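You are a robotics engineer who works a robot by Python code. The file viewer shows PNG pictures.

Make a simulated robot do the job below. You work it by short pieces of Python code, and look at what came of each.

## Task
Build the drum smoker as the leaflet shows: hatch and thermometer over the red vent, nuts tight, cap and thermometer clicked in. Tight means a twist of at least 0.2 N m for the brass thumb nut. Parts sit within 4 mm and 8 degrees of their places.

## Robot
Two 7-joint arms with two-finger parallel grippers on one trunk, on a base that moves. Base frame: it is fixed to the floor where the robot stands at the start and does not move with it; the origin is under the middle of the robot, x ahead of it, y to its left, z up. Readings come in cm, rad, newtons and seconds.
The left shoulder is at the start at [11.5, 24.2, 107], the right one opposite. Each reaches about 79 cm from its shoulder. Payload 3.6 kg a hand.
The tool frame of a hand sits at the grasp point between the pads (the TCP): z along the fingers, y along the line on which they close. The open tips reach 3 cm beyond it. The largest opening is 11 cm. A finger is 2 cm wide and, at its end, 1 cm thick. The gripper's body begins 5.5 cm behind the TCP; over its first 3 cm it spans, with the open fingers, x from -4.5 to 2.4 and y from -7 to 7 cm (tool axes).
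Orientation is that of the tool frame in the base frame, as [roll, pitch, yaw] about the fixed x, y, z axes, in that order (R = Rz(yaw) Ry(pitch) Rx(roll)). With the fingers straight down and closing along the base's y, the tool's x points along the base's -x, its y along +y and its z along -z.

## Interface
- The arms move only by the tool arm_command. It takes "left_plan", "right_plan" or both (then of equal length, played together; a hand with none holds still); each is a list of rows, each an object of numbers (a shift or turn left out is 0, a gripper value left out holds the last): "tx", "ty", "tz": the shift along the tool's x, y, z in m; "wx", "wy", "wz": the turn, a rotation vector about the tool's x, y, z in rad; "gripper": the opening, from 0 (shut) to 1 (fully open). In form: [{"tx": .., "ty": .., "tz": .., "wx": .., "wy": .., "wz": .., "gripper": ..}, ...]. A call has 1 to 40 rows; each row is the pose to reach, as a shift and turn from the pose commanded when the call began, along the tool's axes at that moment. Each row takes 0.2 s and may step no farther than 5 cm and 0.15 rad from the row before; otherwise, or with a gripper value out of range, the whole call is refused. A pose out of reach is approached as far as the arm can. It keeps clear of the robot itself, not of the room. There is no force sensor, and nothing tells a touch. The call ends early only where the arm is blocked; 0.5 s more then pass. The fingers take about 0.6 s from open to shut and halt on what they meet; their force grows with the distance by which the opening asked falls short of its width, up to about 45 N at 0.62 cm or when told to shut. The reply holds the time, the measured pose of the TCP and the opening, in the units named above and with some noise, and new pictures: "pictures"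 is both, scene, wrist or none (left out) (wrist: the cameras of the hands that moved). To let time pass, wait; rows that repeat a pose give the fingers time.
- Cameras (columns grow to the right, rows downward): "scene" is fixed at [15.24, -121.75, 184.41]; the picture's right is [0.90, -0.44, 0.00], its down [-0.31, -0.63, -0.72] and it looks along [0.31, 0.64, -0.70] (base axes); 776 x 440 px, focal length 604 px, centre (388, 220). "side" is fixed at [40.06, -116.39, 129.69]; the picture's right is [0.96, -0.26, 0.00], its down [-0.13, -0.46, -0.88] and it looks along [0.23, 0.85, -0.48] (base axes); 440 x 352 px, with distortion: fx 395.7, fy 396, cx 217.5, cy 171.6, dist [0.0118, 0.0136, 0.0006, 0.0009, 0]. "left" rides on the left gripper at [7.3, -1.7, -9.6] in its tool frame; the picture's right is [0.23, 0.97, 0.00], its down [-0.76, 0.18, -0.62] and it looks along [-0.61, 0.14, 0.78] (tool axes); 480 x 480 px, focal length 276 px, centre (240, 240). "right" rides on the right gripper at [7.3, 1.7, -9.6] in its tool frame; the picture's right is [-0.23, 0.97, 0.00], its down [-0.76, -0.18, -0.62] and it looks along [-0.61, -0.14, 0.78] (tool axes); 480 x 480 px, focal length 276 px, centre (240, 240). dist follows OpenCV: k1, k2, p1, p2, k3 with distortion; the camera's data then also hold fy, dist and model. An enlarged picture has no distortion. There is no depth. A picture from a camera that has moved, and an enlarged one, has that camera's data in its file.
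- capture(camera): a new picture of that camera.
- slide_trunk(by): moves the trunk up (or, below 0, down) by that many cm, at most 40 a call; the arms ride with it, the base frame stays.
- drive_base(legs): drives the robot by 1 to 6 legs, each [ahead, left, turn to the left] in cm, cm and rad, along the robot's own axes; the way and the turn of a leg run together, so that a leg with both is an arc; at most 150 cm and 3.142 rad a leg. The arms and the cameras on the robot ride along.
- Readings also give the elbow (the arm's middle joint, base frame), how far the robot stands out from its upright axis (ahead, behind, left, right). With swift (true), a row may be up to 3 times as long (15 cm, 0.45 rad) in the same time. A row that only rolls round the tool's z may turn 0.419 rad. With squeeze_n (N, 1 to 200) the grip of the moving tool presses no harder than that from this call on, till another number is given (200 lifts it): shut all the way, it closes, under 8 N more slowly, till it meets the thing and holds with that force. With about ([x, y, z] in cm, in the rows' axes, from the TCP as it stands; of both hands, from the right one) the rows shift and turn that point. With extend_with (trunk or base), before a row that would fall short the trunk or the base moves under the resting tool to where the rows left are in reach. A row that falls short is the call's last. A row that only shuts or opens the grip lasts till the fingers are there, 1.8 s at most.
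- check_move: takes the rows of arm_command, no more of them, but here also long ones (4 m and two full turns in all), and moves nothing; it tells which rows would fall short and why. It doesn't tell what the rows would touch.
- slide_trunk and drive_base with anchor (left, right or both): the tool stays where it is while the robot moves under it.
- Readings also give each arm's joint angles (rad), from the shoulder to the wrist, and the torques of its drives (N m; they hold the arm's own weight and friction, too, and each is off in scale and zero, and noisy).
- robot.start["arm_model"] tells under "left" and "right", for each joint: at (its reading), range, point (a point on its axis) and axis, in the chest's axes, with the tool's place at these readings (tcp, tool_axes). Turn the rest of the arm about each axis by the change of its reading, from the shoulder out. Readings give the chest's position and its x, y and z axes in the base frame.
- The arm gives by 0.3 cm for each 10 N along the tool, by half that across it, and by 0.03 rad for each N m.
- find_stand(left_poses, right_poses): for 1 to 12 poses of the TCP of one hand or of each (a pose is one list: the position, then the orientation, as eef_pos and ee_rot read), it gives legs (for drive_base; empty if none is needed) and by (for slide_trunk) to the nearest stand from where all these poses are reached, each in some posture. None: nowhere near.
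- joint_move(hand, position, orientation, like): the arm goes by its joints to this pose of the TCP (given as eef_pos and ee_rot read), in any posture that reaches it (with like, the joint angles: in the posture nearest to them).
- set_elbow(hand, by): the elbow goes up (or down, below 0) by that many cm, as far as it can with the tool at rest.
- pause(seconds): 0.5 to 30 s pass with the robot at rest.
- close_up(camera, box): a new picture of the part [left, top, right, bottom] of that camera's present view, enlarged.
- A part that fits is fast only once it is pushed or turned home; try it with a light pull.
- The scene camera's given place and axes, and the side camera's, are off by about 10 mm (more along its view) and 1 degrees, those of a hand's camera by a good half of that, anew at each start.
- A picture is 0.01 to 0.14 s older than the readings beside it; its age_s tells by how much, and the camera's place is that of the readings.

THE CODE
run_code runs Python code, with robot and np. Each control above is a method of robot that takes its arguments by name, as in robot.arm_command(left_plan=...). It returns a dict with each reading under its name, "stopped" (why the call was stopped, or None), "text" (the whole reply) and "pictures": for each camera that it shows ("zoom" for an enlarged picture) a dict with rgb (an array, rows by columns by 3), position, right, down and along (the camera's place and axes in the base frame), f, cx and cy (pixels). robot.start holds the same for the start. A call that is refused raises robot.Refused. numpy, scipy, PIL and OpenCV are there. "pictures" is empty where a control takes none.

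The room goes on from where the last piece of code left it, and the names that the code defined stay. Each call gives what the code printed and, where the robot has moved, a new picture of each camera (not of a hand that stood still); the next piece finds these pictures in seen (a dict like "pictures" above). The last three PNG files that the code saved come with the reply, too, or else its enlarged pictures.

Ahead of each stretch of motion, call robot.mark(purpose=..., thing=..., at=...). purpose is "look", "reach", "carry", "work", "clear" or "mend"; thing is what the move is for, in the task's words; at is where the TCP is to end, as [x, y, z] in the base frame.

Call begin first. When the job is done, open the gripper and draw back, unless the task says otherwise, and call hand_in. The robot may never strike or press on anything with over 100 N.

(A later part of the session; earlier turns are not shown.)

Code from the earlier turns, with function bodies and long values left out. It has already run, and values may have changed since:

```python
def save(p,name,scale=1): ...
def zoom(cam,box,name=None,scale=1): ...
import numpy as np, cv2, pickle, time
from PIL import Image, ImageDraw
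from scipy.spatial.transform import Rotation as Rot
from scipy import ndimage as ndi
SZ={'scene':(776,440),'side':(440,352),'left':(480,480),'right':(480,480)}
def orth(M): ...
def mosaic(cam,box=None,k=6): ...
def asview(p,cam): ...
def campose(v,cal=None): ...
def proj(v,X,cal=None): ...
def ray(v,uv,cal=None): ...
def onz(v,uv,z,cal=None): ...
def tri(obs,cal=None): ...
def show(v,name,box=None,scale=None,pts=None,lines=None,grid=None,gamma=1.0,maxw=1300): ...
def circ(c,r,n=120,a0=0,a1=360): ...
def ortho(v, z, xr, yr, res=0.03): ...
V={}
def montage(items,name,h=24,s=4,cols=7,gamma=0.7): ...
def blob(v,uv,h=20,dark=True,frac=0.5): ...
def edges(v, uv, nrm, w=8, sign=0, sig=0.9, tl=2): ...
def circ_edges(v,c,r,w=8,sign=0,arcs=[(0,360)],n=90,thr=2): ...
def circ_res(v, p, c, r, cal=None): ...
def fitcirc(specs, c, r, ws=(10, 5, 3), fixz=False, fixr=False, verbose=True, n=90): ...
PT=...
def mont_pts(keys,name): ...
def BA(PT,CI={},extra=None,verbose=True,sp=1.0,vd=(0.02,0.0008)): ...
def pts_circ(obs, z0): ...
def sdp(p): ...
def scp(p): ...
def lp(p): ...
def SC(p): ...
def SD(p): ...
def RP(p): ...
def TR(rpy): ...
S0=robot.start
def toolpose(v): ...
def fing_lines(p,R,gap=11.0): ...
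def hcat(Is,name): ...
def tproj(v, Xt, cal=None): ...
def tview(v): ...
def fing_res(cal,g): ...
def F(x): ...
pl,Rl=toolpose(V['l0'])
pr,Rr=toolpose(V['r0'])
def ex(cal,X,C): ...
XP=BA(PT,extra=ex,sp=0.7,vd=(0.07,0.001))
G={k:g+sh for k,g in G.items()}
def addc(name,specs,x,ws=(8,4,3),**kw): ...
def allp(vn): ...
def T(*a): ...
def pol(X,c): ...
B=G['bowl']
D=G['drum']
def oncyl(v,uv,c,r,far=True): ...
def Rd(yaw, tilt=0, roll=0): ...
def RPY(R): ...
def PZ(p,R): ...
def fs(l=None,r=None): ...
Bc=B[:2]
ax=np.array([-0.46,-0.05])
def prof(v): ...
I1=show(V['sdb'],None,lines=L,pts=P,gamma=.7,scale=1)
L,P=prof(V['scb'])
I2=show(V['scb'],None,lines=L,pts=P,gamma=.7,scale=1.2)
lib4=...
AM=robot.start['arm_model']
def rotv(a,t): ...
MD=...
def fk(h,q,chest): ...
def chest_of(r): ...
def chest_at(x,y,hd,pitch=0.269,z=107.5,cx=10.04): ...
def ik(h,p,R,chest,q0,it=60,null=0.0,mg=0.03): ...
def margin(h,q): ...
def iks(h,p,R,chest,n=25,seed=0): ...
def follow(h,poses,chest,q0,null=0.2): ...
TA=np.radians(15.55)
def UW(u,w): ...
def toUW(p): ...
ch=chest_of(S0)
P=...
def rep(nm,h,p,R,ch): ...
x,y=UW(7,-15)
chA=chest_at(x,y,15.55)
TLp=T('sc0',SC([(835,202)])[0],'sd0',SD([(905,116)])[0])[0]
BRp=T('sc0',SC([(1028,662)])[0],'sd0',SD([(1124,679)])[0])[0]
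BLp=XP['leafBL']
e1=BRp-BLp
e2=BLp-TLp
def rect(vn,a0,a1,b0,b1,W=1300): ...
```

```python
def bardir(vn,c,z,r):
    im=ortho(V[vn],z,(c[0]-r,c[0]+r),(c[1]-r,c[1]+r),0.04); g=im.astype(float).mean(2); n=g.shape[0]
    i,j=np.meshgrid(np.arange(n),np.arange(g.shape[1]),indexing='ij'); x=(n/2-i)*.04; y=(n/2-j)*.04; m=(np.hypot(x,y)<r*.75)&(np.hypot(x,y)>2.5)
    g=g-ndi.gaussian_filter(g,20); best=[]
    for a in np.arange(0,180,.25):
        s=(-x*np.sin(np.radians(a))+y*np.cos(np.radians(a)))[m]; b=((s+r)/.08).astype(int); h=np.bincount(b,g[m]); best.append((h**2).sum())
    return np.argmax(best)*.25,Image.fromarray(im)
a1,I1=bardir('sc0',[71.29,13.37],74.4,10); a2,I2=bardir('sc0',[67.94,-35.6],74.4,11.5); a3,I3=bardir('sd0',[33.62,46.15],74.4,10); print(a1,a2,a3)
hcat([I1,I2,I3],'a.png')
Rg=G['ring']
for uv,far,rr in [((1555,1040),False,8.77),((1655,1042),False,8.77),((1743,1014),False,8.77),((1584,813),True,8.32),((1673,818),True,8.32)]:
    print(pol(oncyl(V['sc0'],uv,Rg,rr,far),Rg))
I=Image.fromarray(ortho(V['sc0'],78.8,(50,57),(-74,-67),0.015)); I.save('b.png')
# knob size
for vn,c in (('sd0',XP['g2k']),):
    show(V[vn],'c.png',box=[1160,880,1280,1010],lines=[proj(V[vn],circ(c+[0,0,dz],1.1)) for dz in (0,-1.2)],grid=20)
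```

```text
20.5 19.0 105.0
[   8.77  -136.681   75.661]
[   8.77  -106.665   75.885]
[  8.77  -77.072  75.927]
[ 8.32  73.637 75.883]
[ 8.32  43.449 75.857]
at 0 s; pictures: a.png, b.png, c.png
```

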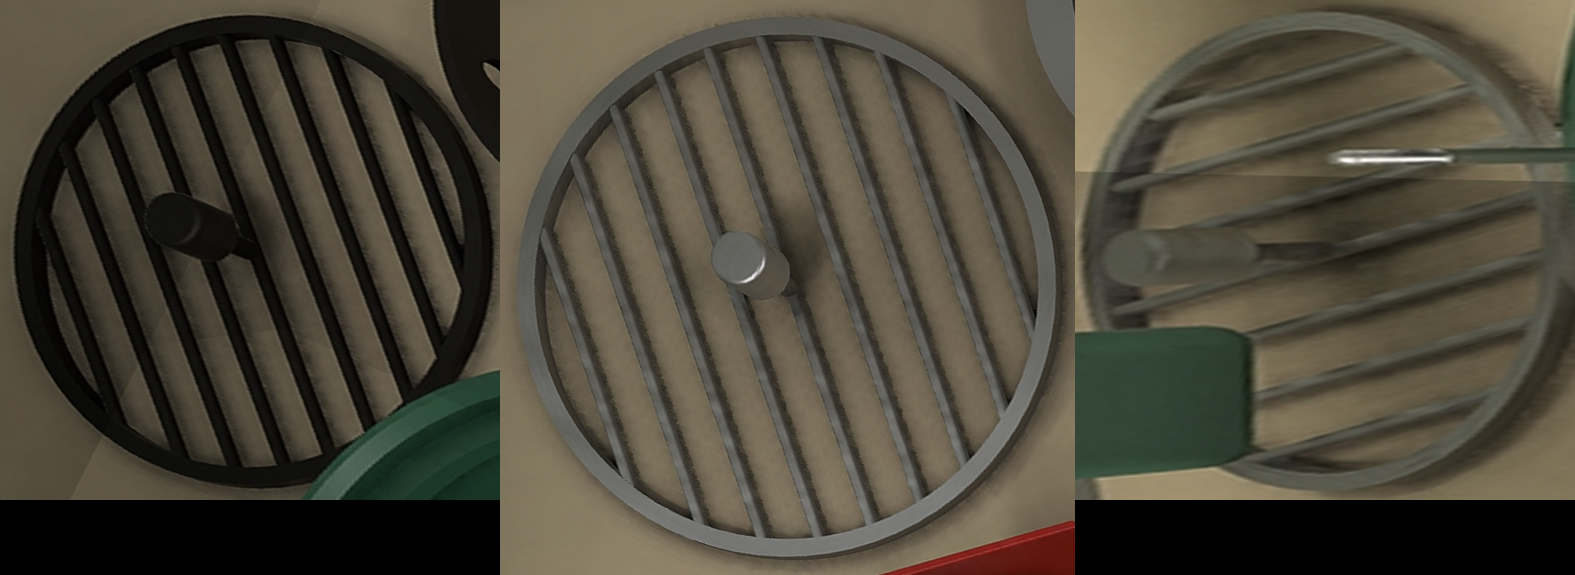

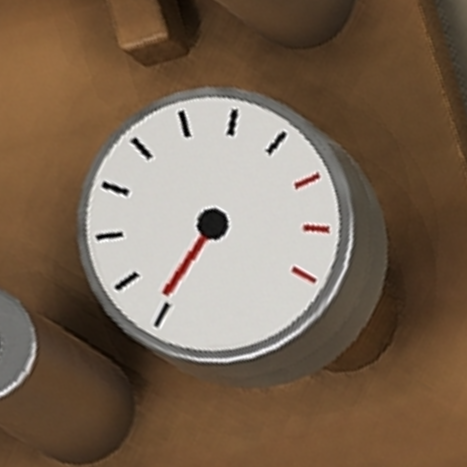

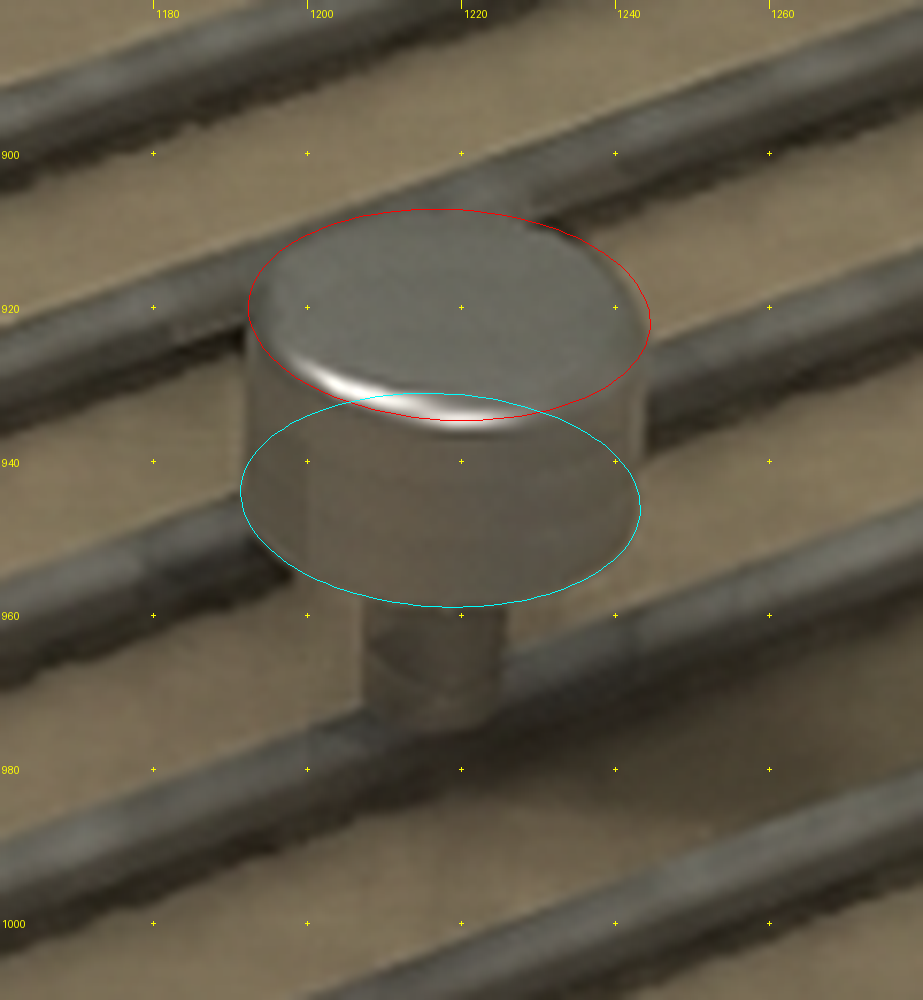

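```python
lib5=r'''
def Rd(yaw,tilt=0,roll=0):
    return Rot.from_euler('z',yaw,degrees=True).as_matrix()@Rot.from_euler('y',-tilt,degrees=True).as_matrix()@Rot.from_euler('x',roll,degrees=True).as_matrix()@np.diag([-1.,1,-1])
def ytr(R,near=0):
    a=Rot.from_matrix(R@np.diag([-1.,1,-1])).as_euler('ZYX',degrees=True); a[1]=-a[1]; a[0]=near+(a[0]-near+180)%360-180; return a
def W(p=None,yaw=None,tilt=None,roll=None,g=None,v=4.2,b=5.0):
    return dict(p=p,yaw=yaw,tilt=tilt,roll=roll,g=g,v=v,b=b)
def dense(s0,wps):
    S=[np.array(s0,float)]
    for w in wps:
        s=S[-1].copy()
        if w['p'] is not None: s[:3]=w['p']
        for i,k in enumerate(('yaw','tilt','roll','g')):
            if w[k] is not None: s[3+i]=w[k]
        S.append(s)
    def L(d): return max(np.linalg.norm(d[:3]),np.radians(np.linalg.norm(d[3:6]))*31,abs(d[6])*0.8,1e-6)
    ls=[L(S[i+1]-S[i]) for i in range(len(wps))]; pts=[S[0]]; vs=[wps[0]['v']]; cur=S[0]
    for i,w in enumerate(wps):
        if i<len(wps)-1:
            f0=min(w['b']/ls[i],0.5 if i else 0.8); f1=min(w['b']/ls[i+1],0.5 if i<len(wps)-2 else 0.8)
            a=S[i+1]+(S[i]-S[i+1])*f0; c=S[i+1]+(S[i+2]-S[i+1])*f1
        else: a=S[i+1]
        for t in np.linspace(0,1,41)[1:]: pts.append(cur+(a-cur)*t); vs.append(w['v'])
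        if i<len(wps)-1:
            for t in np.linspace(0,1,31)[1:]:
                pts.append((1-t)**2*a+2*t*(1-t)*S[i+1]+t*t*c); vs.append(min(w['v']+(wps[i+1]['v']-w['v'])*t,1.2+0.7*w['b']))
            cur=c
    pts=np.array(pts); vs=np.array(vs); dl=np.array([L(d) for d in np.diff(pts,axis=0)])
    acc=1.0; vs[0]=vs[-1]=0.12
    for i in range(1,len(vs)): vs[i]=min(vs[i],np.sqrt(vs[i-1]**2+2*acc*dl[i-1]))
    for i in range(len(vs)-2,-1,-1): vs[i]=min(vs[i],np.sqrt(vs[i+1]**2+2*acc*0.8*dl[i]))
    t=np.r_[0,np.cumsum(dl/(0.5*(vs[1:]+vs[:-1])))]
    return t,pts
def sample(s0,wps,n=None):
    t,pts=dense(s0,wps); n=n or max(1,int(np.ceil(t[-1])))
    tt=np.linspace(0,t[-1],n+1)[1:]
    return np.stack([np.interp(tt,t,pts[:,k]) for k in range(7)],1)
def poses(S): return [(s[:3],Rd(*s[3:6])) for s in S]
def torows(s0,S):
    R0=Rd(*s0[3:6]); rows=[]; prev=np.zeros(3); pg=s0[6]
    for s in S:
        t=R0.T@(s[:3]-s0[:3])/100; w=Rot.from_matrix(R0.T@Rd(*s[3:6])).as_rotvec(); a=np.linalg.norm(w)
        if a>1e-6:
            c=[w+w/a*2*np.pi*k for k in (-1,0,1)]; w=min(c,key=lambda x:np.linalg.norm(x-prev))
        prev=w; row=dict(tx=t[0],ty=t[1],tz=t[2],wx=w[0],wy=w[1],wz=w[2])
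        if abs(s[6]-pg)>1e-9: row['gripper']=min(1,max(0,s[6]/11))
        pg=s[6]; rows.append({k:float(x) for k,x in row.items()})
    return rows
def simrep(nm,h,s0,wps,ch,q0,pr=True):
    S=sample(s0,wps); Q,E,P=follow(h,poses(S),ch,q0); mg=np.array([margin(h,q) for q in Q])
    if pr: print(nm,h,'n',len(S),'err %.2f'%E.max(),'minmg',np.round(mg.min(0),2),'qend',np.round(Q[-1],2),'elb',np.round(P[-1,3]))
    return S[-1],Q[-1],P
'''
open('lib5.py','w').write(lib5); exec(lib5)
def moved(p,x,y,hd,x0=-0.46,y0=-0.05):
    return Rot.from_euler('z',hd,degrees=True).as_matrix()@(np.array(p)-[x0,y0,0])+[x,y,0]
def ev(c,r,a,z): return np.array([c[0]+r*np.cos(np.radians(a)),c[1]+r*np.sin(np.radians(a)),z])
for u0,w0,hd in [(6,-15,15.55),(6,-18,15.55),(6,-15,8)]:
    x,y=UW(u0,w0); ch=chest_at(x,y,hd); print('---',u0,w0,hd,x,y)
    sl=np.r_[moved(pl,x,y,hd),hd,0,0,11]; sr=np.r_[moved(pr,x,y,hd),hd,0,0,11]
    s_,q_,_=simrep('to blg','left',sl,[W([71.3,13.4,86],yaw=5,g=4),W([71.3,13.4,77.8],v=2)],ch,S0['left_joint angles'])
    s_,q_,_=simrep('to bowl','left',s_,[W([71.3,13.4,93]),W([*Bc,93],yaw=-2),W([*Bc,81.7],v=2)],ch,q_)
    s_,q_,_=simrep('to drum','left',s_,[W([*Bc,101]),W(ev(D,11.2,208.3,101),yaw=-61.7),W(ev(D,11.2,208.3,90),v=2)],ch,q_)
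    s_,q_,_=simrep('drum put','left',s_,[W(ev(D,11.2,208.3,104)),W(ev(B,11.2,193.6,104),yaw=-76.4),W(ev(B,11.2,193.6,98),v=2)],ch,q_)
    for a,yw in ((193.4,103.4),(193.4,-76.6),(223.4,-46.6),(253.4,-16.6),(283.4,13.4),(133.4,43.4)):
        s_,q_,_=simrep('ring %d'%yw,'right',sr,[W(ev(Rg,8.55,a,90),yaw=yw),W(ev(Rg,8.55,a,78.3),v=2)],ch,S0['right_joint angles'])
        s_,q_,_=simrep('   put','right',s_,[W(ev(Rg,8.55,a,92)),W(ev(B,8.55,a,92)),W(ev(B,8.55,a,82.6),v=2)],ch,q_)
```

```text
--- 6 -15 15.55 9.801569267380952 -12.842477950019353
to blg left n 16 err 0.00 minmg [0.45 0.52 0.95 0.6  0.04 0.9  0.78] qend [ 1.6   0.12 -1.44  0.81  1.89 -1.79  1.07] elb [ 44.  23. 100.]
to bowl left n 19 err 0.00 minmg [0.98 0.39 0.87 0.74 0.53 0.73 0.96] qend [ 1.76 -0.01 -1.7   1.75  2.01 -1.76  2.01] elb [ 46.  19. 104.]
to drum left n 24 err 0.00 minmg [0.79 0.39 0.88 0.61 0.25 0.58 0.96] qend [ 1.86  1.04 -1.53  1.61  2.24 -1.99 -0.12] elb [ 26.  43. 107.]
drum put left n 21 err 0.00 minmg [0.57 0.33 0.85 0.41 0.14 0.59 2.  ] qend [ 2.24 -0.07 -1.49  2.01  2.5  -1.75  1.01] elb [ 43.  16. 119.]
ring 103 right n 20 err 15.00 minmg [0.76 0.03 1.37 0.56 1.28 0.03 2.61] qend [ 0.98 -0.32  0.03  1.34  1.58  2.83  0.39] elb [ 46. -18.  86.]
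   put right n 17 err 51.90 minmg [1.12 0.03 0.68 0.03 1.34 0.03 1.13] qend [ 1.58 -0.37  1.89  2.48  0.55  2.83 -1.87] elb [ 53. -17.  98.]
ring -76 right n 21 err 26.06 minmg [0.76 0.03 1.39 0.54 1.39 0.03 0.03] qend [ 0.99 -0.37  0.36  1.45  1.34  2.83  2.97] elb [ 46. -17.  87.]
   put right n 17 err 40.89 minmg [1.14 0.03 0.68 0.03 1.37 0.03 0.03] qend [ 1.58 -0.37  1.89  2.48  0.55  2.83  1.27] elb [ 53. -17.  98.]
ring -46 right n 20 err 23.61 minmg [0.76 0.03 1.4  0.56 1.28 0.03 0.07] qend [ 1.   -0.28  0.12  1.33  1.58  2.8   2.93] elb [ 47. -19.  87.]
   put right n 17 err 41.36 minmg [1.16 0.03 0.84 0.03 1.35 0.03 0.12] qend [ 1.57 -0.37  1.73  2.48  0.47  2.83  0.79] elb [ 53. -17.  99.]
ring -16 right n 20 err 20.87 minmg [0.76 0.03 1.39 0.61 1.07 0.03 0.44] qend [ 1.1  -0.2   0.17  1.17  1.8   2.6   2.56] elb [ 50. -21.  89.]
   put right n 17 err 37.07 minmg [1.2  0.03 0.92 0.03 1.08 0.03 0.46] qend [ 1.58 -0.37  1.64  2.48  0.46  2.83  0.29] elb [ 53. -17.  99.]
ring 13 right n 20 err 19.10 minmg [0.76 0.03 1.37 0.64 0.86 0.03 0.72] qend [ 1.29 -0.17  0.26  0.82  2.    2.27  2.28] elb [ 53. -21.  93.]
   put right n 17 err 32.35 minmg [1.22 0.03 0.94 0.03 0.85 0.03 0.73] qend [ 1.61 -0.37  1.63  2.48  0.49  2.83 -0.21] elb [ 54. -17. 100.]
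ring 43 right n 22 err 62.71 minmg [0.69 0.03 0.03 0.03 1.95 0.03 0.55] qend [ 1.68 -0.37  2.07  0.06  0.5   1.72  2.45] elb [ 54. -16. 101.]
   put right n 17 err 40.04 minmg [1.03 0.03 0.11 0.03 2.35 0.24 0.55] qend [ 1.64 -0.37  2.46  0.06 -0.17  2.23  2.45] elb [ 53. -16.  99.]
--- 6 -18 15.55 10.605806868652195 -15.732668580531719
to blg left n 17 err 0.00 minmg [0.45 0.6  0.95 0.6  0.04 0.9  0.77] qend [ 1.6   0.2  -1.44  0.89  1.89 -1.79  1.06] elb [ 44.  22. 100.]
to bowl left n 19 err 0.00 minmg [0.97 0.48 0.85 0.64 0.53 0.74 0.97] qend [ 1.78  0.08 -1.71  1.85  2.   -1.74  2.01] elb [ 46.  19. 105.]
to drum left n 24 err 0.00 minmg [0.77 0.48 0.86 0.56 0.25 0.57 0.97] qend [ 1.86  1.08 -1.53  1.56  2.23 -1.99 -0.21] elb [ 25.  41. 107.]
drum put left n 21 err 0.00 minmg [0.55 0.43 0.83 0.35 0.13 0.56 2.  ] qend [ 2.25  0.02 -1.49  2.11  2.5  -1.72  1.  ] elb [ 44.  16. 120.]
ring 103 right n 21 err 27.07 minmg [0.76 0.03 1.38 0.56 1.08 0.03 2.39] qend [ 1.   -0.26 -0.15  1.29  1.78  2.83  0.58] elb [ 48. -22.  87.]
   put right n 17 err 42.47 minmg [0.87 0.03 1.64 0.03 1.22 0.03 2.46] qend [-0.14 -0.37 -0.78  2.47  0.57  2.83 -0.06] elb [ 16. -26.  80.]
ring -76 right n 21 err 33.64 minmg [0.76 0.03 1.35 0.56 1.3  0.03 0.03] qend [ 1.03 -0.37  0.49  1.51  0.98  2.83  2.97] elb [ 47. -20.  87.]
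   put right n 17 err 55.90 minmg [0.87 0.03 1.65 0.03 1.27 0.03 0.03] qend [-0.2  -0.37 -0.58  2.48  1.06  2.83  2.97] elb [ 15. -26.  80.]
ring -46 right n 20 err 25.20 minmg [0.76 0.03 1.38 0.57 1.2  0.03 0.03] qend [ 0.99 -0.17 -0.13  1.32  1.67  2.83  2.97] elb [ 49. -24.  86.]
   put right n 17 err 50.45 minmg [1.14 0.03 0.74 0.03 1.25 0.03 0.03] qend [ 1.59 -0.37  1.83  2.48  0.51  2.83  0.76] elb [ 54. -20.  99.]
ring -16 right n 20 err 22.10 minmg [0.76 0.03 1.39 0.59 1.   0.03 0.34] qend [ 1.1  -0.21  0.08  1.14  1.86  2.59  2.66] elb [ 51. -23.  89.]
   put right n 17 err 40.55 minmg [1.17 0.03 0.84 0.03 1.   0.03 0.36] qend [ 1.61 -0.37  1.72  2.48  0.48  2.83  0.27] elb [ 54. -20. 100.]
ring 13 right n 21 err 20.02 minmg [0.76 0.03 1.38 0.63 0.79 0.03 0.63] qend [ 1.29 -0.18  0.17  0.79  2.08  2.26  2.37] elb [ 54. -23.  93.]
   put right n 17 err 13.89 minmg [1.46 0.23 1.78 0.23 0.03 0.03 0.03] qend [ 0.83  0.54 -0.72  2.24  2.82  2.83  2.97] elb [ 48. -45.  85.]
ring 43 right n 23 err 33.82 minmg [0.36 0.03 0.03 0.03 2.32 0.03 0.5 ] qend [ 1.67 -0.37  2.02  0.06  0.54  1.7   2.5 ] elb [ 54. -19. 101.]
   put right n 17 err 41.38 minmg [1.02 0.03 0.09 0.03 2.3  0.28 0.49] qend [ 1.65 -0.37  2.47  0.06 -0.17  2.21  2.51] elb [ 54. -19.  99.]
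--- 6 -15 8 9.801569267380952 -12.842477950019353
to blg left n 17 err 0.00 minmg [0.45 0.65 0.93 0.59 0.04 0.93 0.77] qend [ 1.6   0.41 -1.48  1.11  1.93 -1.77  1.2 ] elb [ 46.  26. 100.]
to bowl left n 19 err 0.00 minmg [0.94 0.55 0.82 0.59 0.53 0.78 0.88] qend [ 1.8   0.15 -1.74  1.9   2.   -1.7   2.1 ] elb [ 49.  19. 105.]
to drum left n 24 err 0.00 minmg [0.74 0.55 0.83 0.47 0.22 0.54 0.89] qend [ 1.9   1.28 -1.58  1.73  2.24 -1.97 -0.12] elb [ 26.  43. 108.]
drum put left n 21 err 0.00 minmg [0.51 0.46 0.81 0.29 0.09 0.47 1.89] qend [ 2.25  0.06 -1.5   2.13  2.5  -1.72  1.11] elb [ 47.  16. 120.]
ring 103 right n 22 err 46.41 minmg [0.76 0.03 1.39 0.56 0.63 0.03 2.11] qend [ 1.11 -0.23 -0.37  1.11  2.24  2.57  0.9 ] elb [ 48. -24.  89.]
   put right n 17 err 13.45 minmg [1.5  0.21 1.31 0.13 0.03 0.03 1.01] qend [ 1.07  0.26 -1.26  2.33  2.83  2.83  1.97] elb [ 48. -37.  86.]
ring -76 right n 22 err 31.75 minmg [0.68 0.03 0.36 0.56 1.22 0.03 0.03] qend [ 0.95 -0.37  0.12  1.31  1.18  2.83  2.97] elb [ 44. -21.  86.]
   put right n 17 err 51.00 minmg [0.93 0.03 1.64 0.03 1.19 0.03 0.03] qend [-0.13 -0.37 -0.76  2.4   0.86  2.83  2.97] elb [ 14. -23.  80.]
ring -46 right n 21 err 29.77 minmg [0.76 0.03 1.34 0.57 1.24 0.03 0.03] qend [ 1.02 -0.37 -0.02  1.2   1.63  2.8   2.97] elb [ 45. -21.  88.]
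   put right n 17 err 43.77 minmg [0.99 0.03 1.84 0.03 1.24 0.03 0.03] qend [-0.06 -0.37 -0.63  2.47  0.63  2.83  2.32] elb [ 16. -23.  79.]
ring -16 right n 21 err 22.08 minmg [0.76 0.03 1.37 0.59 0.76 0.03 0.15] qend [ 1.22 -0.26  0.    0.89  2.1   2.36  2.85] elb [ 50. -24.  92.]
   put right n 17 err 22.79 minmg [1.47 0.15 1.8  0.1  0.03 0.03 0.03] qend [ 0.35  0.22 -0.53  2.35  2.18  2.83  2.97] elb [ 31. -40.  77.]
ring 13 right n 22 err 22.37 minmg [0.76 0.03 1.36 0.06 0.7  0.03 0.32] qend [ 1.52 -0.27  0.37  0.33  2.11  1.9   2.57] elb [ 53. -24. 100.]
   put right n 17 err 49.96 minmg [1.25 0.03 2.13 0.03 0.67 0.03 0.23] qend [ 0.29 -0.37 -0.25  2.26  0.64  2.83  0.98] elb [ 27. -23.  78.]
ring 43 right n 24 err 37.99 minmg [0.32 0.03 0.03 0.03 2.34 0.03 0.57] qend [ 1.72 -0.37  2.54  0.06 -0.25  1.66  2.36] elb [ 52. -21. 101.]
   put right n 17 err 42.71 minmg [1.02 0.03 0.03 0.03 2.47 0.3  0.59] qend [ 1.65 -0.37  2.48  0.06 -0.18  2.2   2.41] elb [ 52. -22.  99.]
at 0 s; pictures: none, as the robot has not moved
```

```python
QA=np.array([1.6,0.6,-1.4,1.6,2.0,-1.9,0.5]); QB=np.array([1.8,0.6,-1.4,1.6,-2.0,1.9,-1.5])
def best(h,p,R,ch,q0):
    rg=MD[h]['rg'].copy(); MD[h]['rg'][6]=[-20,20]
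    try:
        q,e,P=ik(h,np.array(p,float),R,ch,q0,it=120,null=0.3)
    finally: MD[h]['rg']=rg
    return q,e,P
def cmpb(nm,h,p,R,ch):
    s=nm.ljust(14)
    for q0 in (QA,QB):
        q,e,P=best(h,p,R,ch,q0); s+=' | e%.1f mg%5.2f %s elb%s'%(e,margin(h,q)[:6].min(),np.round(q,1),np.round(P[3]))
    print(s)
np.set_printoptions(linewidth=220)
jobs=[('ring',ev(Rg,8.55,223.4,78.3),Rd(-46.6)),('ring2',ev(Rg,8.55,283.4,78.3),Rd(13.4)),('ringput',ev(B,8.55,283.4,82.6),Rd(13.4)),('h1',[46,-35,79],Rd(15.5)),('h2',[47.8,-41,79],Rd(15.5)),
('hR',ev(B,16,283.6,99),Rd(13.6)),('hL',ev(B,16,103.6,99),Rd(193.6)),('hatch',[52,-46.5,80],Rd(15.5,20)),('hatchput',ev(B,15,193.6,89),Rd(13.6,25)),('pan',[78.5,-55.6,81],Rd(0)),('panup',[*Bc,111],Rd(0)),('panput',[*Bc,92],Rd(0)),
('thermo',[53.6,-70,80],Rd(15)),('chim',[48,-47,82],Rd(15)),('nutput',[50,-10,110],Rd(15)),('nutup',[50,-10,116],Rd(15))]
for u0,w0,kw in [(6,-15,{}),(-4,-22,{}),(6,-25,dict(pitch=0,z=120,cx=0))]:
    x,y=UW(u0,w0); ch=chest_at(x,y,15.55,**kw); print('---',u0,w0,kw)
    for nm,p,R in jobs: cmpb(nm,'right',p,R,ch)
```

```text
--- 6 -15 {}
ring           | e0.0 mg 0.89 [ 1.6  0.5 -1.5  1.3  1.9 -1.8  2.5] elb[ 58. -37. 101.] | e0.0 mg 0.80 [ 1.8  0.5 -1.8  1.3 -2.1  1.6 -1.7] elb[ 59. -36. 104.]
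ring2          | e0.0 mg 0.73 [ 1.6  0.3 -1.3  0.8  1.9 -1.8  1.1] elb[ 58. -32. 100.] | e0.0 mg 0.73 [ 1.7  0.3 -1.8  0.8 -2.   1.6 -3.1] elb[ 59. -32. 103.]
ringput        | e0.0 mg 0.19 [ 1.7  0.8 -1.7  2.3  2.  -1.8  2.1] elb[ 56. -46. 104.] | e0.0 mg 0.19 [ 1.9  0.8 -1.8  2.3 -2.2  1.7 -2.1] elb[ 56. -46. 107.]
h1             | e5.4 mg 0.03 [ 1.7  1.5 -1.9  2.5  1.7 -1.6  1.5] elb[ 41. -61. 105.] | e5.4 mg 0.03 [ 1.8  1.5 -2.   2.5 -2.3  1.5 -2.6] elb[ 41. -61. 106.]
h2             | e1.9 mg 0.03 [ 1.5  1.8 -1.7  2.5  1.7 -1.5  1.2] elb[ 33. -64. 108.] | e1.9 mg 0.03 [ 1.3  1.7 -1.5  2.5 -2.3  1.4 -2.8] elb[ 34. -64. 109.]
hR             | e0.0 mg 0.20 [ 2.3  1.1 -1.7  2.3  2.6 -2.   1.9] elb[ 50. -54. 115.] | e0.0 mg 0.20 [ 2.2  1.1 -1.6  2.3 -1.9  2.1 -2.5] elb[ 50. -53. 114.]
hL             | e0.0 mg 0.36 [ 2.1 -0.  -1.5  1.7  2.5 -2.  -0.7] elb[ 56. -21. 116.] | e0.0 mg 0.38 [ 2.2 -0.  -1.5  1.7 -1.9  1.9  1.1] elb[ 55. -22. 117.]
hatch          | e0.0 mg 0.04 [ 1.2  2.  -1.5  2.5  1.2 -0.8  0.9] elb[ 27. -63. 114.] | e0.0 mg 0.04 [ 1.4  2.  -1.7  2.5 -2.3  0.9 -2.8] elb[ 26. -64. 112.]
hatchput       | e8.2 mg 0.03 [ 2.9 -0.3 -1.9  2.5  2.  -0.9  2.9] elb[ 38. -17. 132.] | e8.2 mg 0.03 [ 2.9 -0.3 -1.9  2.5 -1.6  0.9 -0.8] elb[ 38. -17. 132.]
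pan            | e0.0 mg 0.85 [ 1.5  1.1 -1.2  1.   2.  -1.8  0.6] elb[ 50. -55. 102.] | e0.0 mg 0.88 [ 1.7  1.1 -1.7  1.  -2.   1.7 -3.6] elb[ 50. -55. 105.]
panup          | e10.5 mg 0.03 [ 2.2  0.6 -1.2  1.9  2.8 -2.3  2.7] elb[ 56. -40. 118.] | e0.0 mg 0.54 [ 2.4  0.5 -1.5  1.9 -1.7  2.2 -2.1] elb[ 54. -38. 123.]
panput         | e0.0 mg 0.33 [ 2.1  0.5 -1.7  2.2  2.3 -1.8  2.5] elb[ 58. -37. 113.] | e0.0 mg 0.33 [ 2.1  0.5 -1.6  2.2 -2.   1.8 -1.8] elb[ 58. -37. 113.]
thermo         | e0.0 mg 0.61 [ 1.4  2.  -1.6  1.6  2.1 -1.3 -0. ] elb[ 28. -64. 111.] | e0.0 mg 0.61 [ 1.5  2.  -1.6  1.6 -1.8  1.4 -3.9] elb[ 28. -64. 110.]
chim           | e0.0 mg 0.04 [ 1.4  2.  -1.5  2.5  1.8 -1.4  0.9] elb[ 27. -64. 112.] | e0.0 mg 0.04 [ 1.4  2.  -1.5  2.5 -2.2  1.4 -3. ] elb[ 27. -64. 111.]
nutput         | e7.0 mg 0.03 [ 2.3  0.6 -1.4  1.9  2.8 -2.2  2.3] elb[ 55. -40. 121.] | e0.0 mg 0.56 [ 2.4  0.5 -1.4  1.9 -1.7  2.1 -2.3] elb[ 54. -38. 123.]
nutup          | e22.7 mg 0.03 [ 2.9  0.7 -1.9  1.8  2.8 -1.7  1.8] elb[ 45. -48. 129.] | e0.0 mg 0.43 [ 2.5  0.4 -1.4  1.8 -1.7  2.3 -2.5] elb[ 52. -37. 126.]
--- -4 -22 {}
ring           | e4.5 mg 0.32 [ 1.5 -0.1 -0.6  0.5  1.1 -2.   2.1] elb[ 47. -30.  98.] | e3.0 mg 0.03 [ 1.7 -0.2 -2.3  0.1 -1.3  1.7 -2.3] elb[ 46. -26. 101.]
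ring2          | e14.5 mg 0.03 [ 1.7 -0.1 -0.7  0.1  1.  -1.6  0.7] elb[ 48. -29. 105.] | e14.5 mg 0.30 [ 1.9 -0.  -2.3  0.5 -1.2  1.4 -3.2] elb[ 49. -32. 106.]
ringput        | e0.0 mg 0.67 [ 1.7  0.5 -1.6  1.8  2.  -1.8  2. ] elb[ 51. -47. 104.] | e0.0 mg 0.67 [ 1.9  0.5 -1.8  1.8 -2.1  1.6 -2.2] elb[ 51. -46. 108.]
h1             | e0.0 mg 0.16 [ 1.5  1.1 -1.6  2.4  1.8 -1.8  1.8] elb[ 43. -63. 102.] | e0.0 mg 0.16 [ 1.7  1.1 -1.8  2.4 -2.3  1.6 -2.3] elb[ 43. -63. 104.]
h2             | e0.0 mg 0.19 [ 1.5  1.3 -1.5  2.3  1.8 -1.7  1.6] elb[ 38. -68. 103.] | e0.0 mg 0.19 [ 1.6  1.3 -1.7  2.3 -2.3  1.6 -2.6] elb[ 38. -68. 104.]
hR             | e0.0 mg 0.34 [ 2.2  0.7 -1.7  1.9  2.5 -2.   1.9] elb[ 48. -53. 116.] | e0.0 mg 0.62 [ 2.2  0.7 -1.7  1.9 -1.9  2.  -2.6] elb[ 48. -53. 116.]
hL             | e0.0 mg 0.07 [ 2.  -0.3 -1.4  0.9  2.4 -2.1 -1.1] elb[ 43. -22. 113.] | e0.0 mg 0.07 [ 2.1 -0.3 -1.6  0.9 -1.9  2.   0.6] elb[ 43. -23. 116.]
hatch          | e0.0 mg 0.14 [ 1.2  1.6 -1.4  2.4  1.4 -1.3  1.3] elb[ 31. -72. 106.] | e0.0 mg 0.14 [ 1.5  1.6 -1.6  2.4 -2.5  1.3 -2.6] elb[ 31. -72. 106.]
hatchput       | e0.0 mg 0.16 [ 2.1  0.1 -1.8  2.4  1.9 -1.9  3. ] elb[ 49. -33. 114.] | e0.0 mg 0.16 [ 2.3  0.  -1.8  2.4 -2.3  1.7 -1.3] elb[ 47. -33. 119.]
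pan            | e0.2 mg 0.09 [ 1.7  0.5 -1.   0.1  1.7 -1.8  0.4] elb[ 51. -48. 104.] | e0.2 mg 0.27 [ 1.7  0.6 -1.8  0.3 -1.9  1.7 -3.7] elb[ 50. -51. 104.]
panup          | e1.1 mg 0.03 [ 2.2  0.2 -1.4  1.4  2.8 -2.4  2.5] elb[ 48. -37. 120.] | e0.0 mg 0.55 [ 2.4  0.2 -1.6  1.4 -1.8  2.1 -2.4] elb[ 46. -38. 124.]
panput         | e0.0 mg 0.56 [ 2.   0.2 -1.6  1.7  2.3 -1.9  2.3] elb[ 51. -39. 111.] | e0.0 mg 0.63 [ 2.1  0.2 -1.7  1.7 -1.9  1.8 -2. ] elb[ 50. -38. 113.]
thermo         | e0.0 mg 0.82 [ 1.3  1.7 -1.4  1.7  2.  -1.5  0.4] elb[ 26. -73. 109.] | e0.0 mg 0.82 [ 1.5  1.7 -1.6  1.7 -2.   1.5 -3.6] elb[ 26. -73. 108.]
chim           | e0.0 mg 0.18 [ 1.5  1.5 -1.4  2.3  1.9 -1.7  1.4] elb[ 33. -71. 106.] | e0.0 mg 0.18 [ 1.6  1.5 -1.6  2.3 -2.3  1.7 -2.8] elb[ 33. -71. 106.]
nutput         | e0.0 mg 0.04 [ 2.3  0.2 -1.5  1.4  2.8 -2.2  2.1] elb[ 47. -38. 122.] | e0.0 mg 0.57 [ 2.4  0.2 -1.6  1.4 -1.8  2.1 -2.6] elb[ 46. -38. 123.]
nutup          | e9.1 mg 0.03 [ 2.5  0.2 -1.6  1.2  2.8 -2.1  1.9] elb[ 45. -39. 126.] | e0.0 mg 0.44 [ 2.5  0.1 -1.6  1.2 -1.8  2.3 -2.8] elb[ 44. -37. 127.]
--- 6 -25 {'pitch': 0, 'z': 120, 'cx': 0}
ring           | e9.7 mg 0.34 [ 1.1 -0.1 -1.   0.5  1.2 -1.6  2.1] elb[ 46. -34. 106.] | e9.4 mg 0.32 [ 1.3 -0.1 -2.2  0.5 -1.4  1.3 -1.9] elb[ 48. -32. 111.]
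ring2          | e17.9 mg 0.03 [ 1.2 -0.2 -1.   0.1  1.  -1.4  0.7] elb[ 47. -30. 111.] | e18.6 mg 0.40 [ 1.4  0.  -2.1  0.5 -1.3  1.2 -3.1] elb[ 49. -35. 112.]
ringput        | e0.0 mg 0.77 [ 1.2  0.4 -1.6  1.6  1.7 -1.7  1.8] elb[ 50. -46. 108.] | e0.0 mg 0.66 [ 1.4  0.3 -1.9  1.6 -2.2  1.4 -2.1] elb[ 51. -44. 113.]
h1             | e0.0 mg 0.41 [ 0.9  0.9 -1.6  2.1  1.4 -1.6  1.8] elb[ 43. -62. 107.] | e0.0 mg 0.32 [ 1.2  0.9 -2.   2.1 -2.5  1.4 -2.1] elb[ 46. -61. 111.]
h2             | e0.0 mg 0.42 [ 0.9  1.1 -1.6  2.1  1.4 -1.5  1.5] elb[ 41. -67. 109.] | e0.0 mg 0.35 [ 1.1  1.1 -1.9  2.1 -2.5  1.3 -2.3] elb[ 43. -66. 112.]
hR             | e0.0 mg 0.58 [ 1.6  0.6 -1.7  1.9  2.1 -1.8  1.9] elb[ 51. -54. 120.] | e0.0 mg 0.58 [ 1.7  0.6 -1.8  1.9 -2.   1.7 -2.3] elb[ 51. -54. 123.]
hL             | e8.2 mg 0.03 [ 1.4 -0.4 -1.3  0.8  1.9 -2.  -1.1] elb[ 44. -24. 116.] | e7.0 mg 0.03 [ 1.4 -0.4 -1.4  0.9 -2.5  2.   0.7] elb[ 44. -24. 116.]
hatch          | e0.0 mg 0.35 [ 0.8  1.3 -1.5  2.2  0.9 -1.1  1.5] elb[ 36. -71. 112.] | e0.4 mg 0.03 [ 1.1  1.3 -1.9  2.2 -2.8  1.  -2.2] elb[ 38. -71. 114.]
hatchput       | e0.0 mg 0.37 [ 1.3 -0.  -1.9  2.1  1.6 -2.1  3. ] elb[ 49. -34. 111.] | e0.0 mg 0.23 [ 1.7 -0.2 -2.1  2.1 -2.6  1.6 -1.1] elb[ 48. -30. 121.]
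pan            | e3.8 mg 0.43 [ 1.   0.5 -0.4  0.5  1.1 -1.7  0.5] elb[ 48. -53. 107.] | e3.1 mg 0.10 [ 1.2  0.5 -2.2  0.1 -1.2  1.4 -3.7] elb[ 50. -50. 109.]
panup          | e0.0 mg 0.39 [ 1.8  0.1 -1.6  1.5  2.5 -2.   2.3] elb[ 50. -38. 128.] | e0.0 mg 0.53 [ 1.9  0.1 -1.7  1.5 -1.8  1.8 -2.1] elb[ 50. -38. 130.]
panput         | e0.0 mg 0.54 [ 1.4  0.1 -1.6  1.5  2.  -1.8  2.2] elb[ 51. -38. 114.] | e0.0 mg 0.52 [ 1.5  0.1 -1.8  1.5 -2.1  1.6 -1.9] elb[ 51. -38. 118.]
thermo         | e0.0 mg 0.92 [ 0.9  1.5 -1.6  1.6  1.8 -1.   0.3] elb[ 32. -74. 118.] | e0.0 mg 0.91 [ 1.   1.5 -1.7  1.6 -1.9  1.  -3.3] elb[ 32. -74. 118.]
chim           | e0.0 mg 0.34 [ 0.9  1.3 -1.6  2.2  1.5 -1.4  1.4] elb[ 37. -71. 113.] | e0.0 mg 0.34 [ 1.1  1.3 -1.7  2.2 -2.5  1.3 -2.5] elb[ 38. -71. 114.]
nutput         | e0.0 mg 0.42 [ 1.8  0.2 -1.6  1.6  2.4 -1.9  2.1] elb[ 51. -39. 128.] | e0.0 mg 0.55 [ 1.9  0.1 -1.7  1.6 -1.8  1.8 -2.3] elb[ 50. -39. 130.]
nutup          | e0.0 mg 0.25 [ 1.9  0.1 -1.6  1.5  2.6 -2.1  2.1] elb[ 49. -39. 131.] | e0.0 mg 0.53 [ 2.   0.1 -1.7  1.5 -1.7  1.9 -2.4] elb[ 48. -39. 134.]
at 0 s; pictures: none, as the robot has not moved
```

```python
lib6=r'''
ST={}; LOG=[]; LAST={}
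def note_r(r):
    LAST.clear(); LAST.update({k:v for k,v in r.items() if k!='pictures'}); LOG.append(dict(LAST))
def meas(h,r=None):
    r=r or LAST; return np.r_[r[h+'_eef_pos'],ytr(TR(r[h+'_ee_rot']),ST[h][3] if h in ST else 0),r[h+'_finger_gap']]
def brief(r,hs=('left','right')):
    print('t',r.get('time'),'stopped',r['stopped'],'base',r.get('robot x, y, heading'),'chest',r.get('chest position'),r.get('chest axes',[[0]*3]*3)[2],'trunk',r.get('trunk travel left (down, up)'))
    for h in hs:
        m=meas(h,r); print(' ',h,'meas',np.round(m,2),'cmd',np.round(ST.get(h,m),2),'\n     q',r[h+'_joint angles'],'tq',r[h+'_joint torques'],'elb',r[h+'_elbow'])
    known=('stopped','text','time','pictures','robot x, y, heading','stands out','chest position','chest axes','trunk travel left (down, up)')
    for k in r:
        if k not in known and not k.startswith(('left_','right_')): print('  !!',k,r[k])
def campose_tool(h):
    p=robot.capture(camera=h)['pictures'][h]; v=asview(p,h); pp,R=toolpose(v); return np.r_[pp,ytr(R,ST[h][3] if h in ST else 0)]
def plan(left=None,right=None,dl=0,dr=0):
    S={}
    for h,w,d in (('left',left,dl),('right',right,dr)):
        if w is not None:
            s=w if isinstance(w,np.ndarray) else sample(ST[h],w); S[h]=np.vstack([np.tile(ST[h],(d,1)),s])
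    n=max(len(s) for s in S.values())
    return {h:np.vstack([s,np.tile(s[-1],(n-len(s),1))]) for h,s in S.items()}
def chk(left=None,right=None,dl=0,dr=0):
    S=plan(left,right,dl,dr); n=len(list(S.values())[0])
    r=robot.check_move(**{h+'_plan':torows(ST[h],s[::1 if n<=40 else 2]) for h,s in S.items()}); print(n,'rows:',r['text']); return 'every row is in reach' in r['text']
def go(left=None,right=None,dl=0,dr=0,check=True,**kw):
    S=plan(left,right,dl,dr); n=len(list(S.values())[0])
    rows={h+'_plan':torows(ST[h],s) for h,s in S.items()}
    if check:
        c=robot.check_move(**rows)
        if 'every row is in reach' not in c['text']: raise RuntimeError(c['text'])
    r=robot.arm_command(**rows,**kw); note_r(r)
    for h,s in S.items(): ST[h]=s[-1].copy()
    print(n,'rows'); brief(r,list(S))
    if r['stopped']: raise RuntimeError('stopped: '+str(r['stopped']))
    return r
def grip(h,gap,**kw):
    r=robot.arm_command(**{h+'_plan':[{'gripper':float(gap/11)}]},**kw); note_r(r); ST[h][6]=gap; brief(r,[h]); return r
def mark(purpose,thing,at): robot.mark(purpose=purpose,thing=thing,at=[float(a) for a in at])
def drive_to(x,y,hd,**kw):
    x0,y0,h0=LAST['robot x, y, heading']; th=np.radians(hd)-h0; d=np.array([x-x0,y-y0]); a=-(h0+th/2)
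    k=1 if abs(th)<1e-6 else (th/2)/np.sin(th/2)
    leg=[float(k*(d[0]*np.cos(a)-d[1]*np.sin(a))),float(k*(d[0]*np.sin(a)+d[1]*np.cos(a))),float(th)]
    r=robot.drive_base(legs=[leg],**kw); note_r(r); resync(); brief(r); return r
def resync(hs=('left','right')):
    for h in hs:
        c=campose_tool(h); m=meas(h); g=ST[h][6] if h in ST else 11.0
        ST[h]=np.r_[(c[:3]+m[:3])/2,(c[3:6]+m[3:6])/2,g]; print(h,'cam',np.round(c,2),'read',np.round(m,2))
def onplane(v,uv,p0,n):
    P,d=ray(v,np.array(uv,float)); return P+d*(((np.array(p0)-P)@n)/(d@np.array(n)))[...,None]
def snap(name,cam,X=None,rad=None,box=None,k=6):
    if X is not None:
        W_,H_=SZ[cam]; v=asview(robot.capture(camera=cam)['pictures'][cam],cam)
        X=np.atleast_2d(np.array(X,float)); pts=np.concatenate([X+d for d in np.vstack([np.eye(3),-np.eye(3)])*rad]); uv=proj(v,pts)
        box=[int(uv[:,0].min()),int(uv[:,1].min()),int(uv[:,0].max())+1,int(uv[:,1].max())+1]
    V[name]=mosaic(cam,box,k); return V[name]
'''
open('lib6.py','w').write(lib6); exec(lib6)
print('finger profile',onplane(tview(V['l0']),[(660,888),(590,905),(530,975),(470,1050),(345,1053),(250,1135),(150,1230),(0,1345)],[1,0,0],np.array([1.,0,0])))
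note_r(S0)
x,y=UW(6,-17)
mark('reach','charcoal grate',[71.3,13.4,77.9])
r=drive_to(x,y,15.55); print(x,y,r['text'])
```

```text
finger profile [[ 1.    -6.248  3.049]
 [ 1.    -6.541  2.557]
 [ 1.    -6.48   1.424]
 [ 1.    -6.404  0.396]
 [ 1.    -6.951  0.1  ]
 [ 1.    -6.961 -0.861]
 [ 1.    -6.934 -1.787]
 [ 1.    -7.003 -2.753]]
left cam [ 44.44  -5.51 108.01  15.62  -0.01   0.14] read [ 44.47  -5.5  107.9   15.62  -0.06  -0.03  11.  ]
right cam [ 57.48 -51.39 111.79  15.52   0.1    0.03] read [ 57.4  -51.33 111.8   15.45  -0.06  -0.03  11.01]
t 2.3 stopped None base [10.86, -14.77, 0.278] chest [19.81, -12.15, 107.57] [0.256, 0.0711, 0.9641] trunk [-18.8, 57.5]
  left meas [ 44.47  -5.5  107.9   15.62  -0.06  -0.03  11.  ] cmd [ 44.45  -5.51 107.96  15.62  -0.03   0.05  11.  ] 
     q [2.58, 0.239, -1.602, 1.922, 2.85, -1.777, 2.185] tq [10.3, 2.99, 5.72, -4.29, 0.15, -0.01, -0.02] elb [36.18, 22.06, 127.7]
  right meas [ 57.4  -51.33 111.8   15.45  -0.06  -0.03  11.01] cmd [ 57.44 -51.36 111.8   15.49   0.02  -0.    11.  ] 
     q [2.206, -0.162, 1.115, 1.838, 0.063, 2.506, 0.295] tq [12.15, -1.62, -6.39, -1.77, -0.11, -0.05, -0.08] elb [55.09, -24.93, 119.23]
10.337727668228446 -14.769271703694265 time: 2.3
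left_eef_pos: [44.47, -5.5, 107.9]
left_ee_rot: [-3.141, -0.001, -2.869]
left_finger_gap: 11.0
left_joint angles: [2.58, 0.239, -1.602, 1.922, 2.85, -1.777, 2.185]
left_joint torques: [10.3, 2.99, 5.72, -4.29, 0.15, -0.01, -0.02]
left_elbow: [36.18, 22.06, 127.7]
right_eef_pos: [57.4, -51.33, 111.8]
right_ee_rot: [-3.141, -0.001, -2.872]
right_finger_gap: 11.01
right_joint angles: [2.206, -0.162, 1.115, 1.838, 0.063, 2.506, 0.295]
right_joint torques: [12.15, -1.62, -6.39, -1.77, -0.11, -0.05, -0.08]
right_elbow: [55.09, -24.93, 119.23]
trunk travel left (down, up): [-18.8, 57.5]
robot x, y, heading: [10.86, -14.77, 0.278]
stands out: [47.3, 30.7, 34.0, 54.8]
chest position: [19.81, -12.15, 107.57]
chest axes: [[0.929, 0.2577, -0.2657], [-0.2674, 0.9636, -0.0001], [0.256, 0.0711, 0.9641]]
at 2 s; pictures: scene, right, left, side
```

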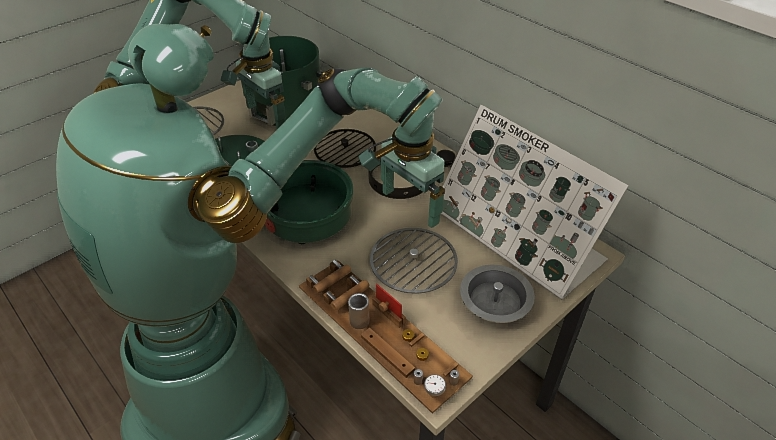

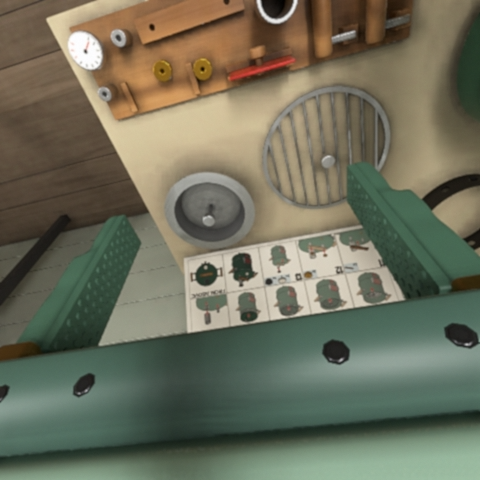

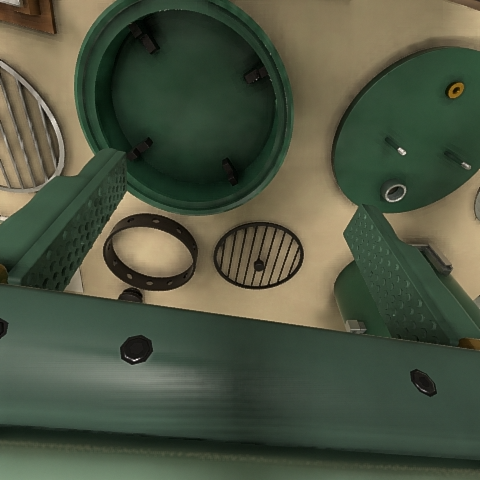

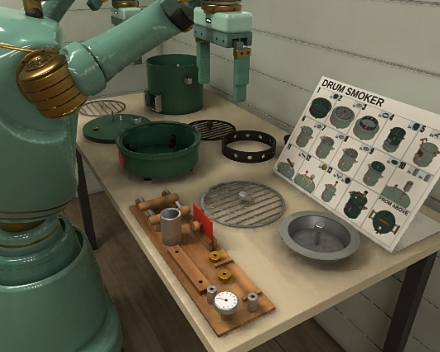

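```python
V['l1']=mosaic('left',[0,0,480,340]); V['r1']=mosaic('right',[50,0,440,280])
def mont_pred(vn,keys,name):
    it=[(k+' '+vn,V[vn],proj(V[vn],XP[k])) for k in keys]; montage(it,name,cols=6); return it
for k in ['thermo','nut1','nut2','sp1','sp2','bar2']:
    pr_=proj(V['r1'],XP[k]); PT[k]['r1']=blob(V['r1'],pr_,h=24); print(k,PT[k]['r1']-pr_)
montage([(k,V['r1'],PT[k]['r1']) for k in ['thermo','nut1','nut2','sp1','sp2','bar2']]+[(k,V['r1'],proj(V['r1'],XP[k])) for k in ['pank','g2k','leafBL','boardA']]+[(k,V['l1'],proj(V['l1'],XP[k])) for k in ['blk','studR','studL','brass','boardA','sock1']],'a.png',cols=6,h=32,s=3)
show(V['l1'],'b.png',lines=[proj(V['l1'],circ(g[:3],g[3])) for k,g in G.items() if k in('bowl','lid','blg','ring','g2','drum')],grid=200,gamma=.7)
```

```text
thermo [ 3.573 11.944]
nut1 [ 0.473 10.212]
nut2 [2.293 8.733]
sp1 [ 2.454 11.146]
sp2 [2.587 8.843]
bar2 [ 2.021 12.154]
at 2 s; pictures: a.png, b.png
```

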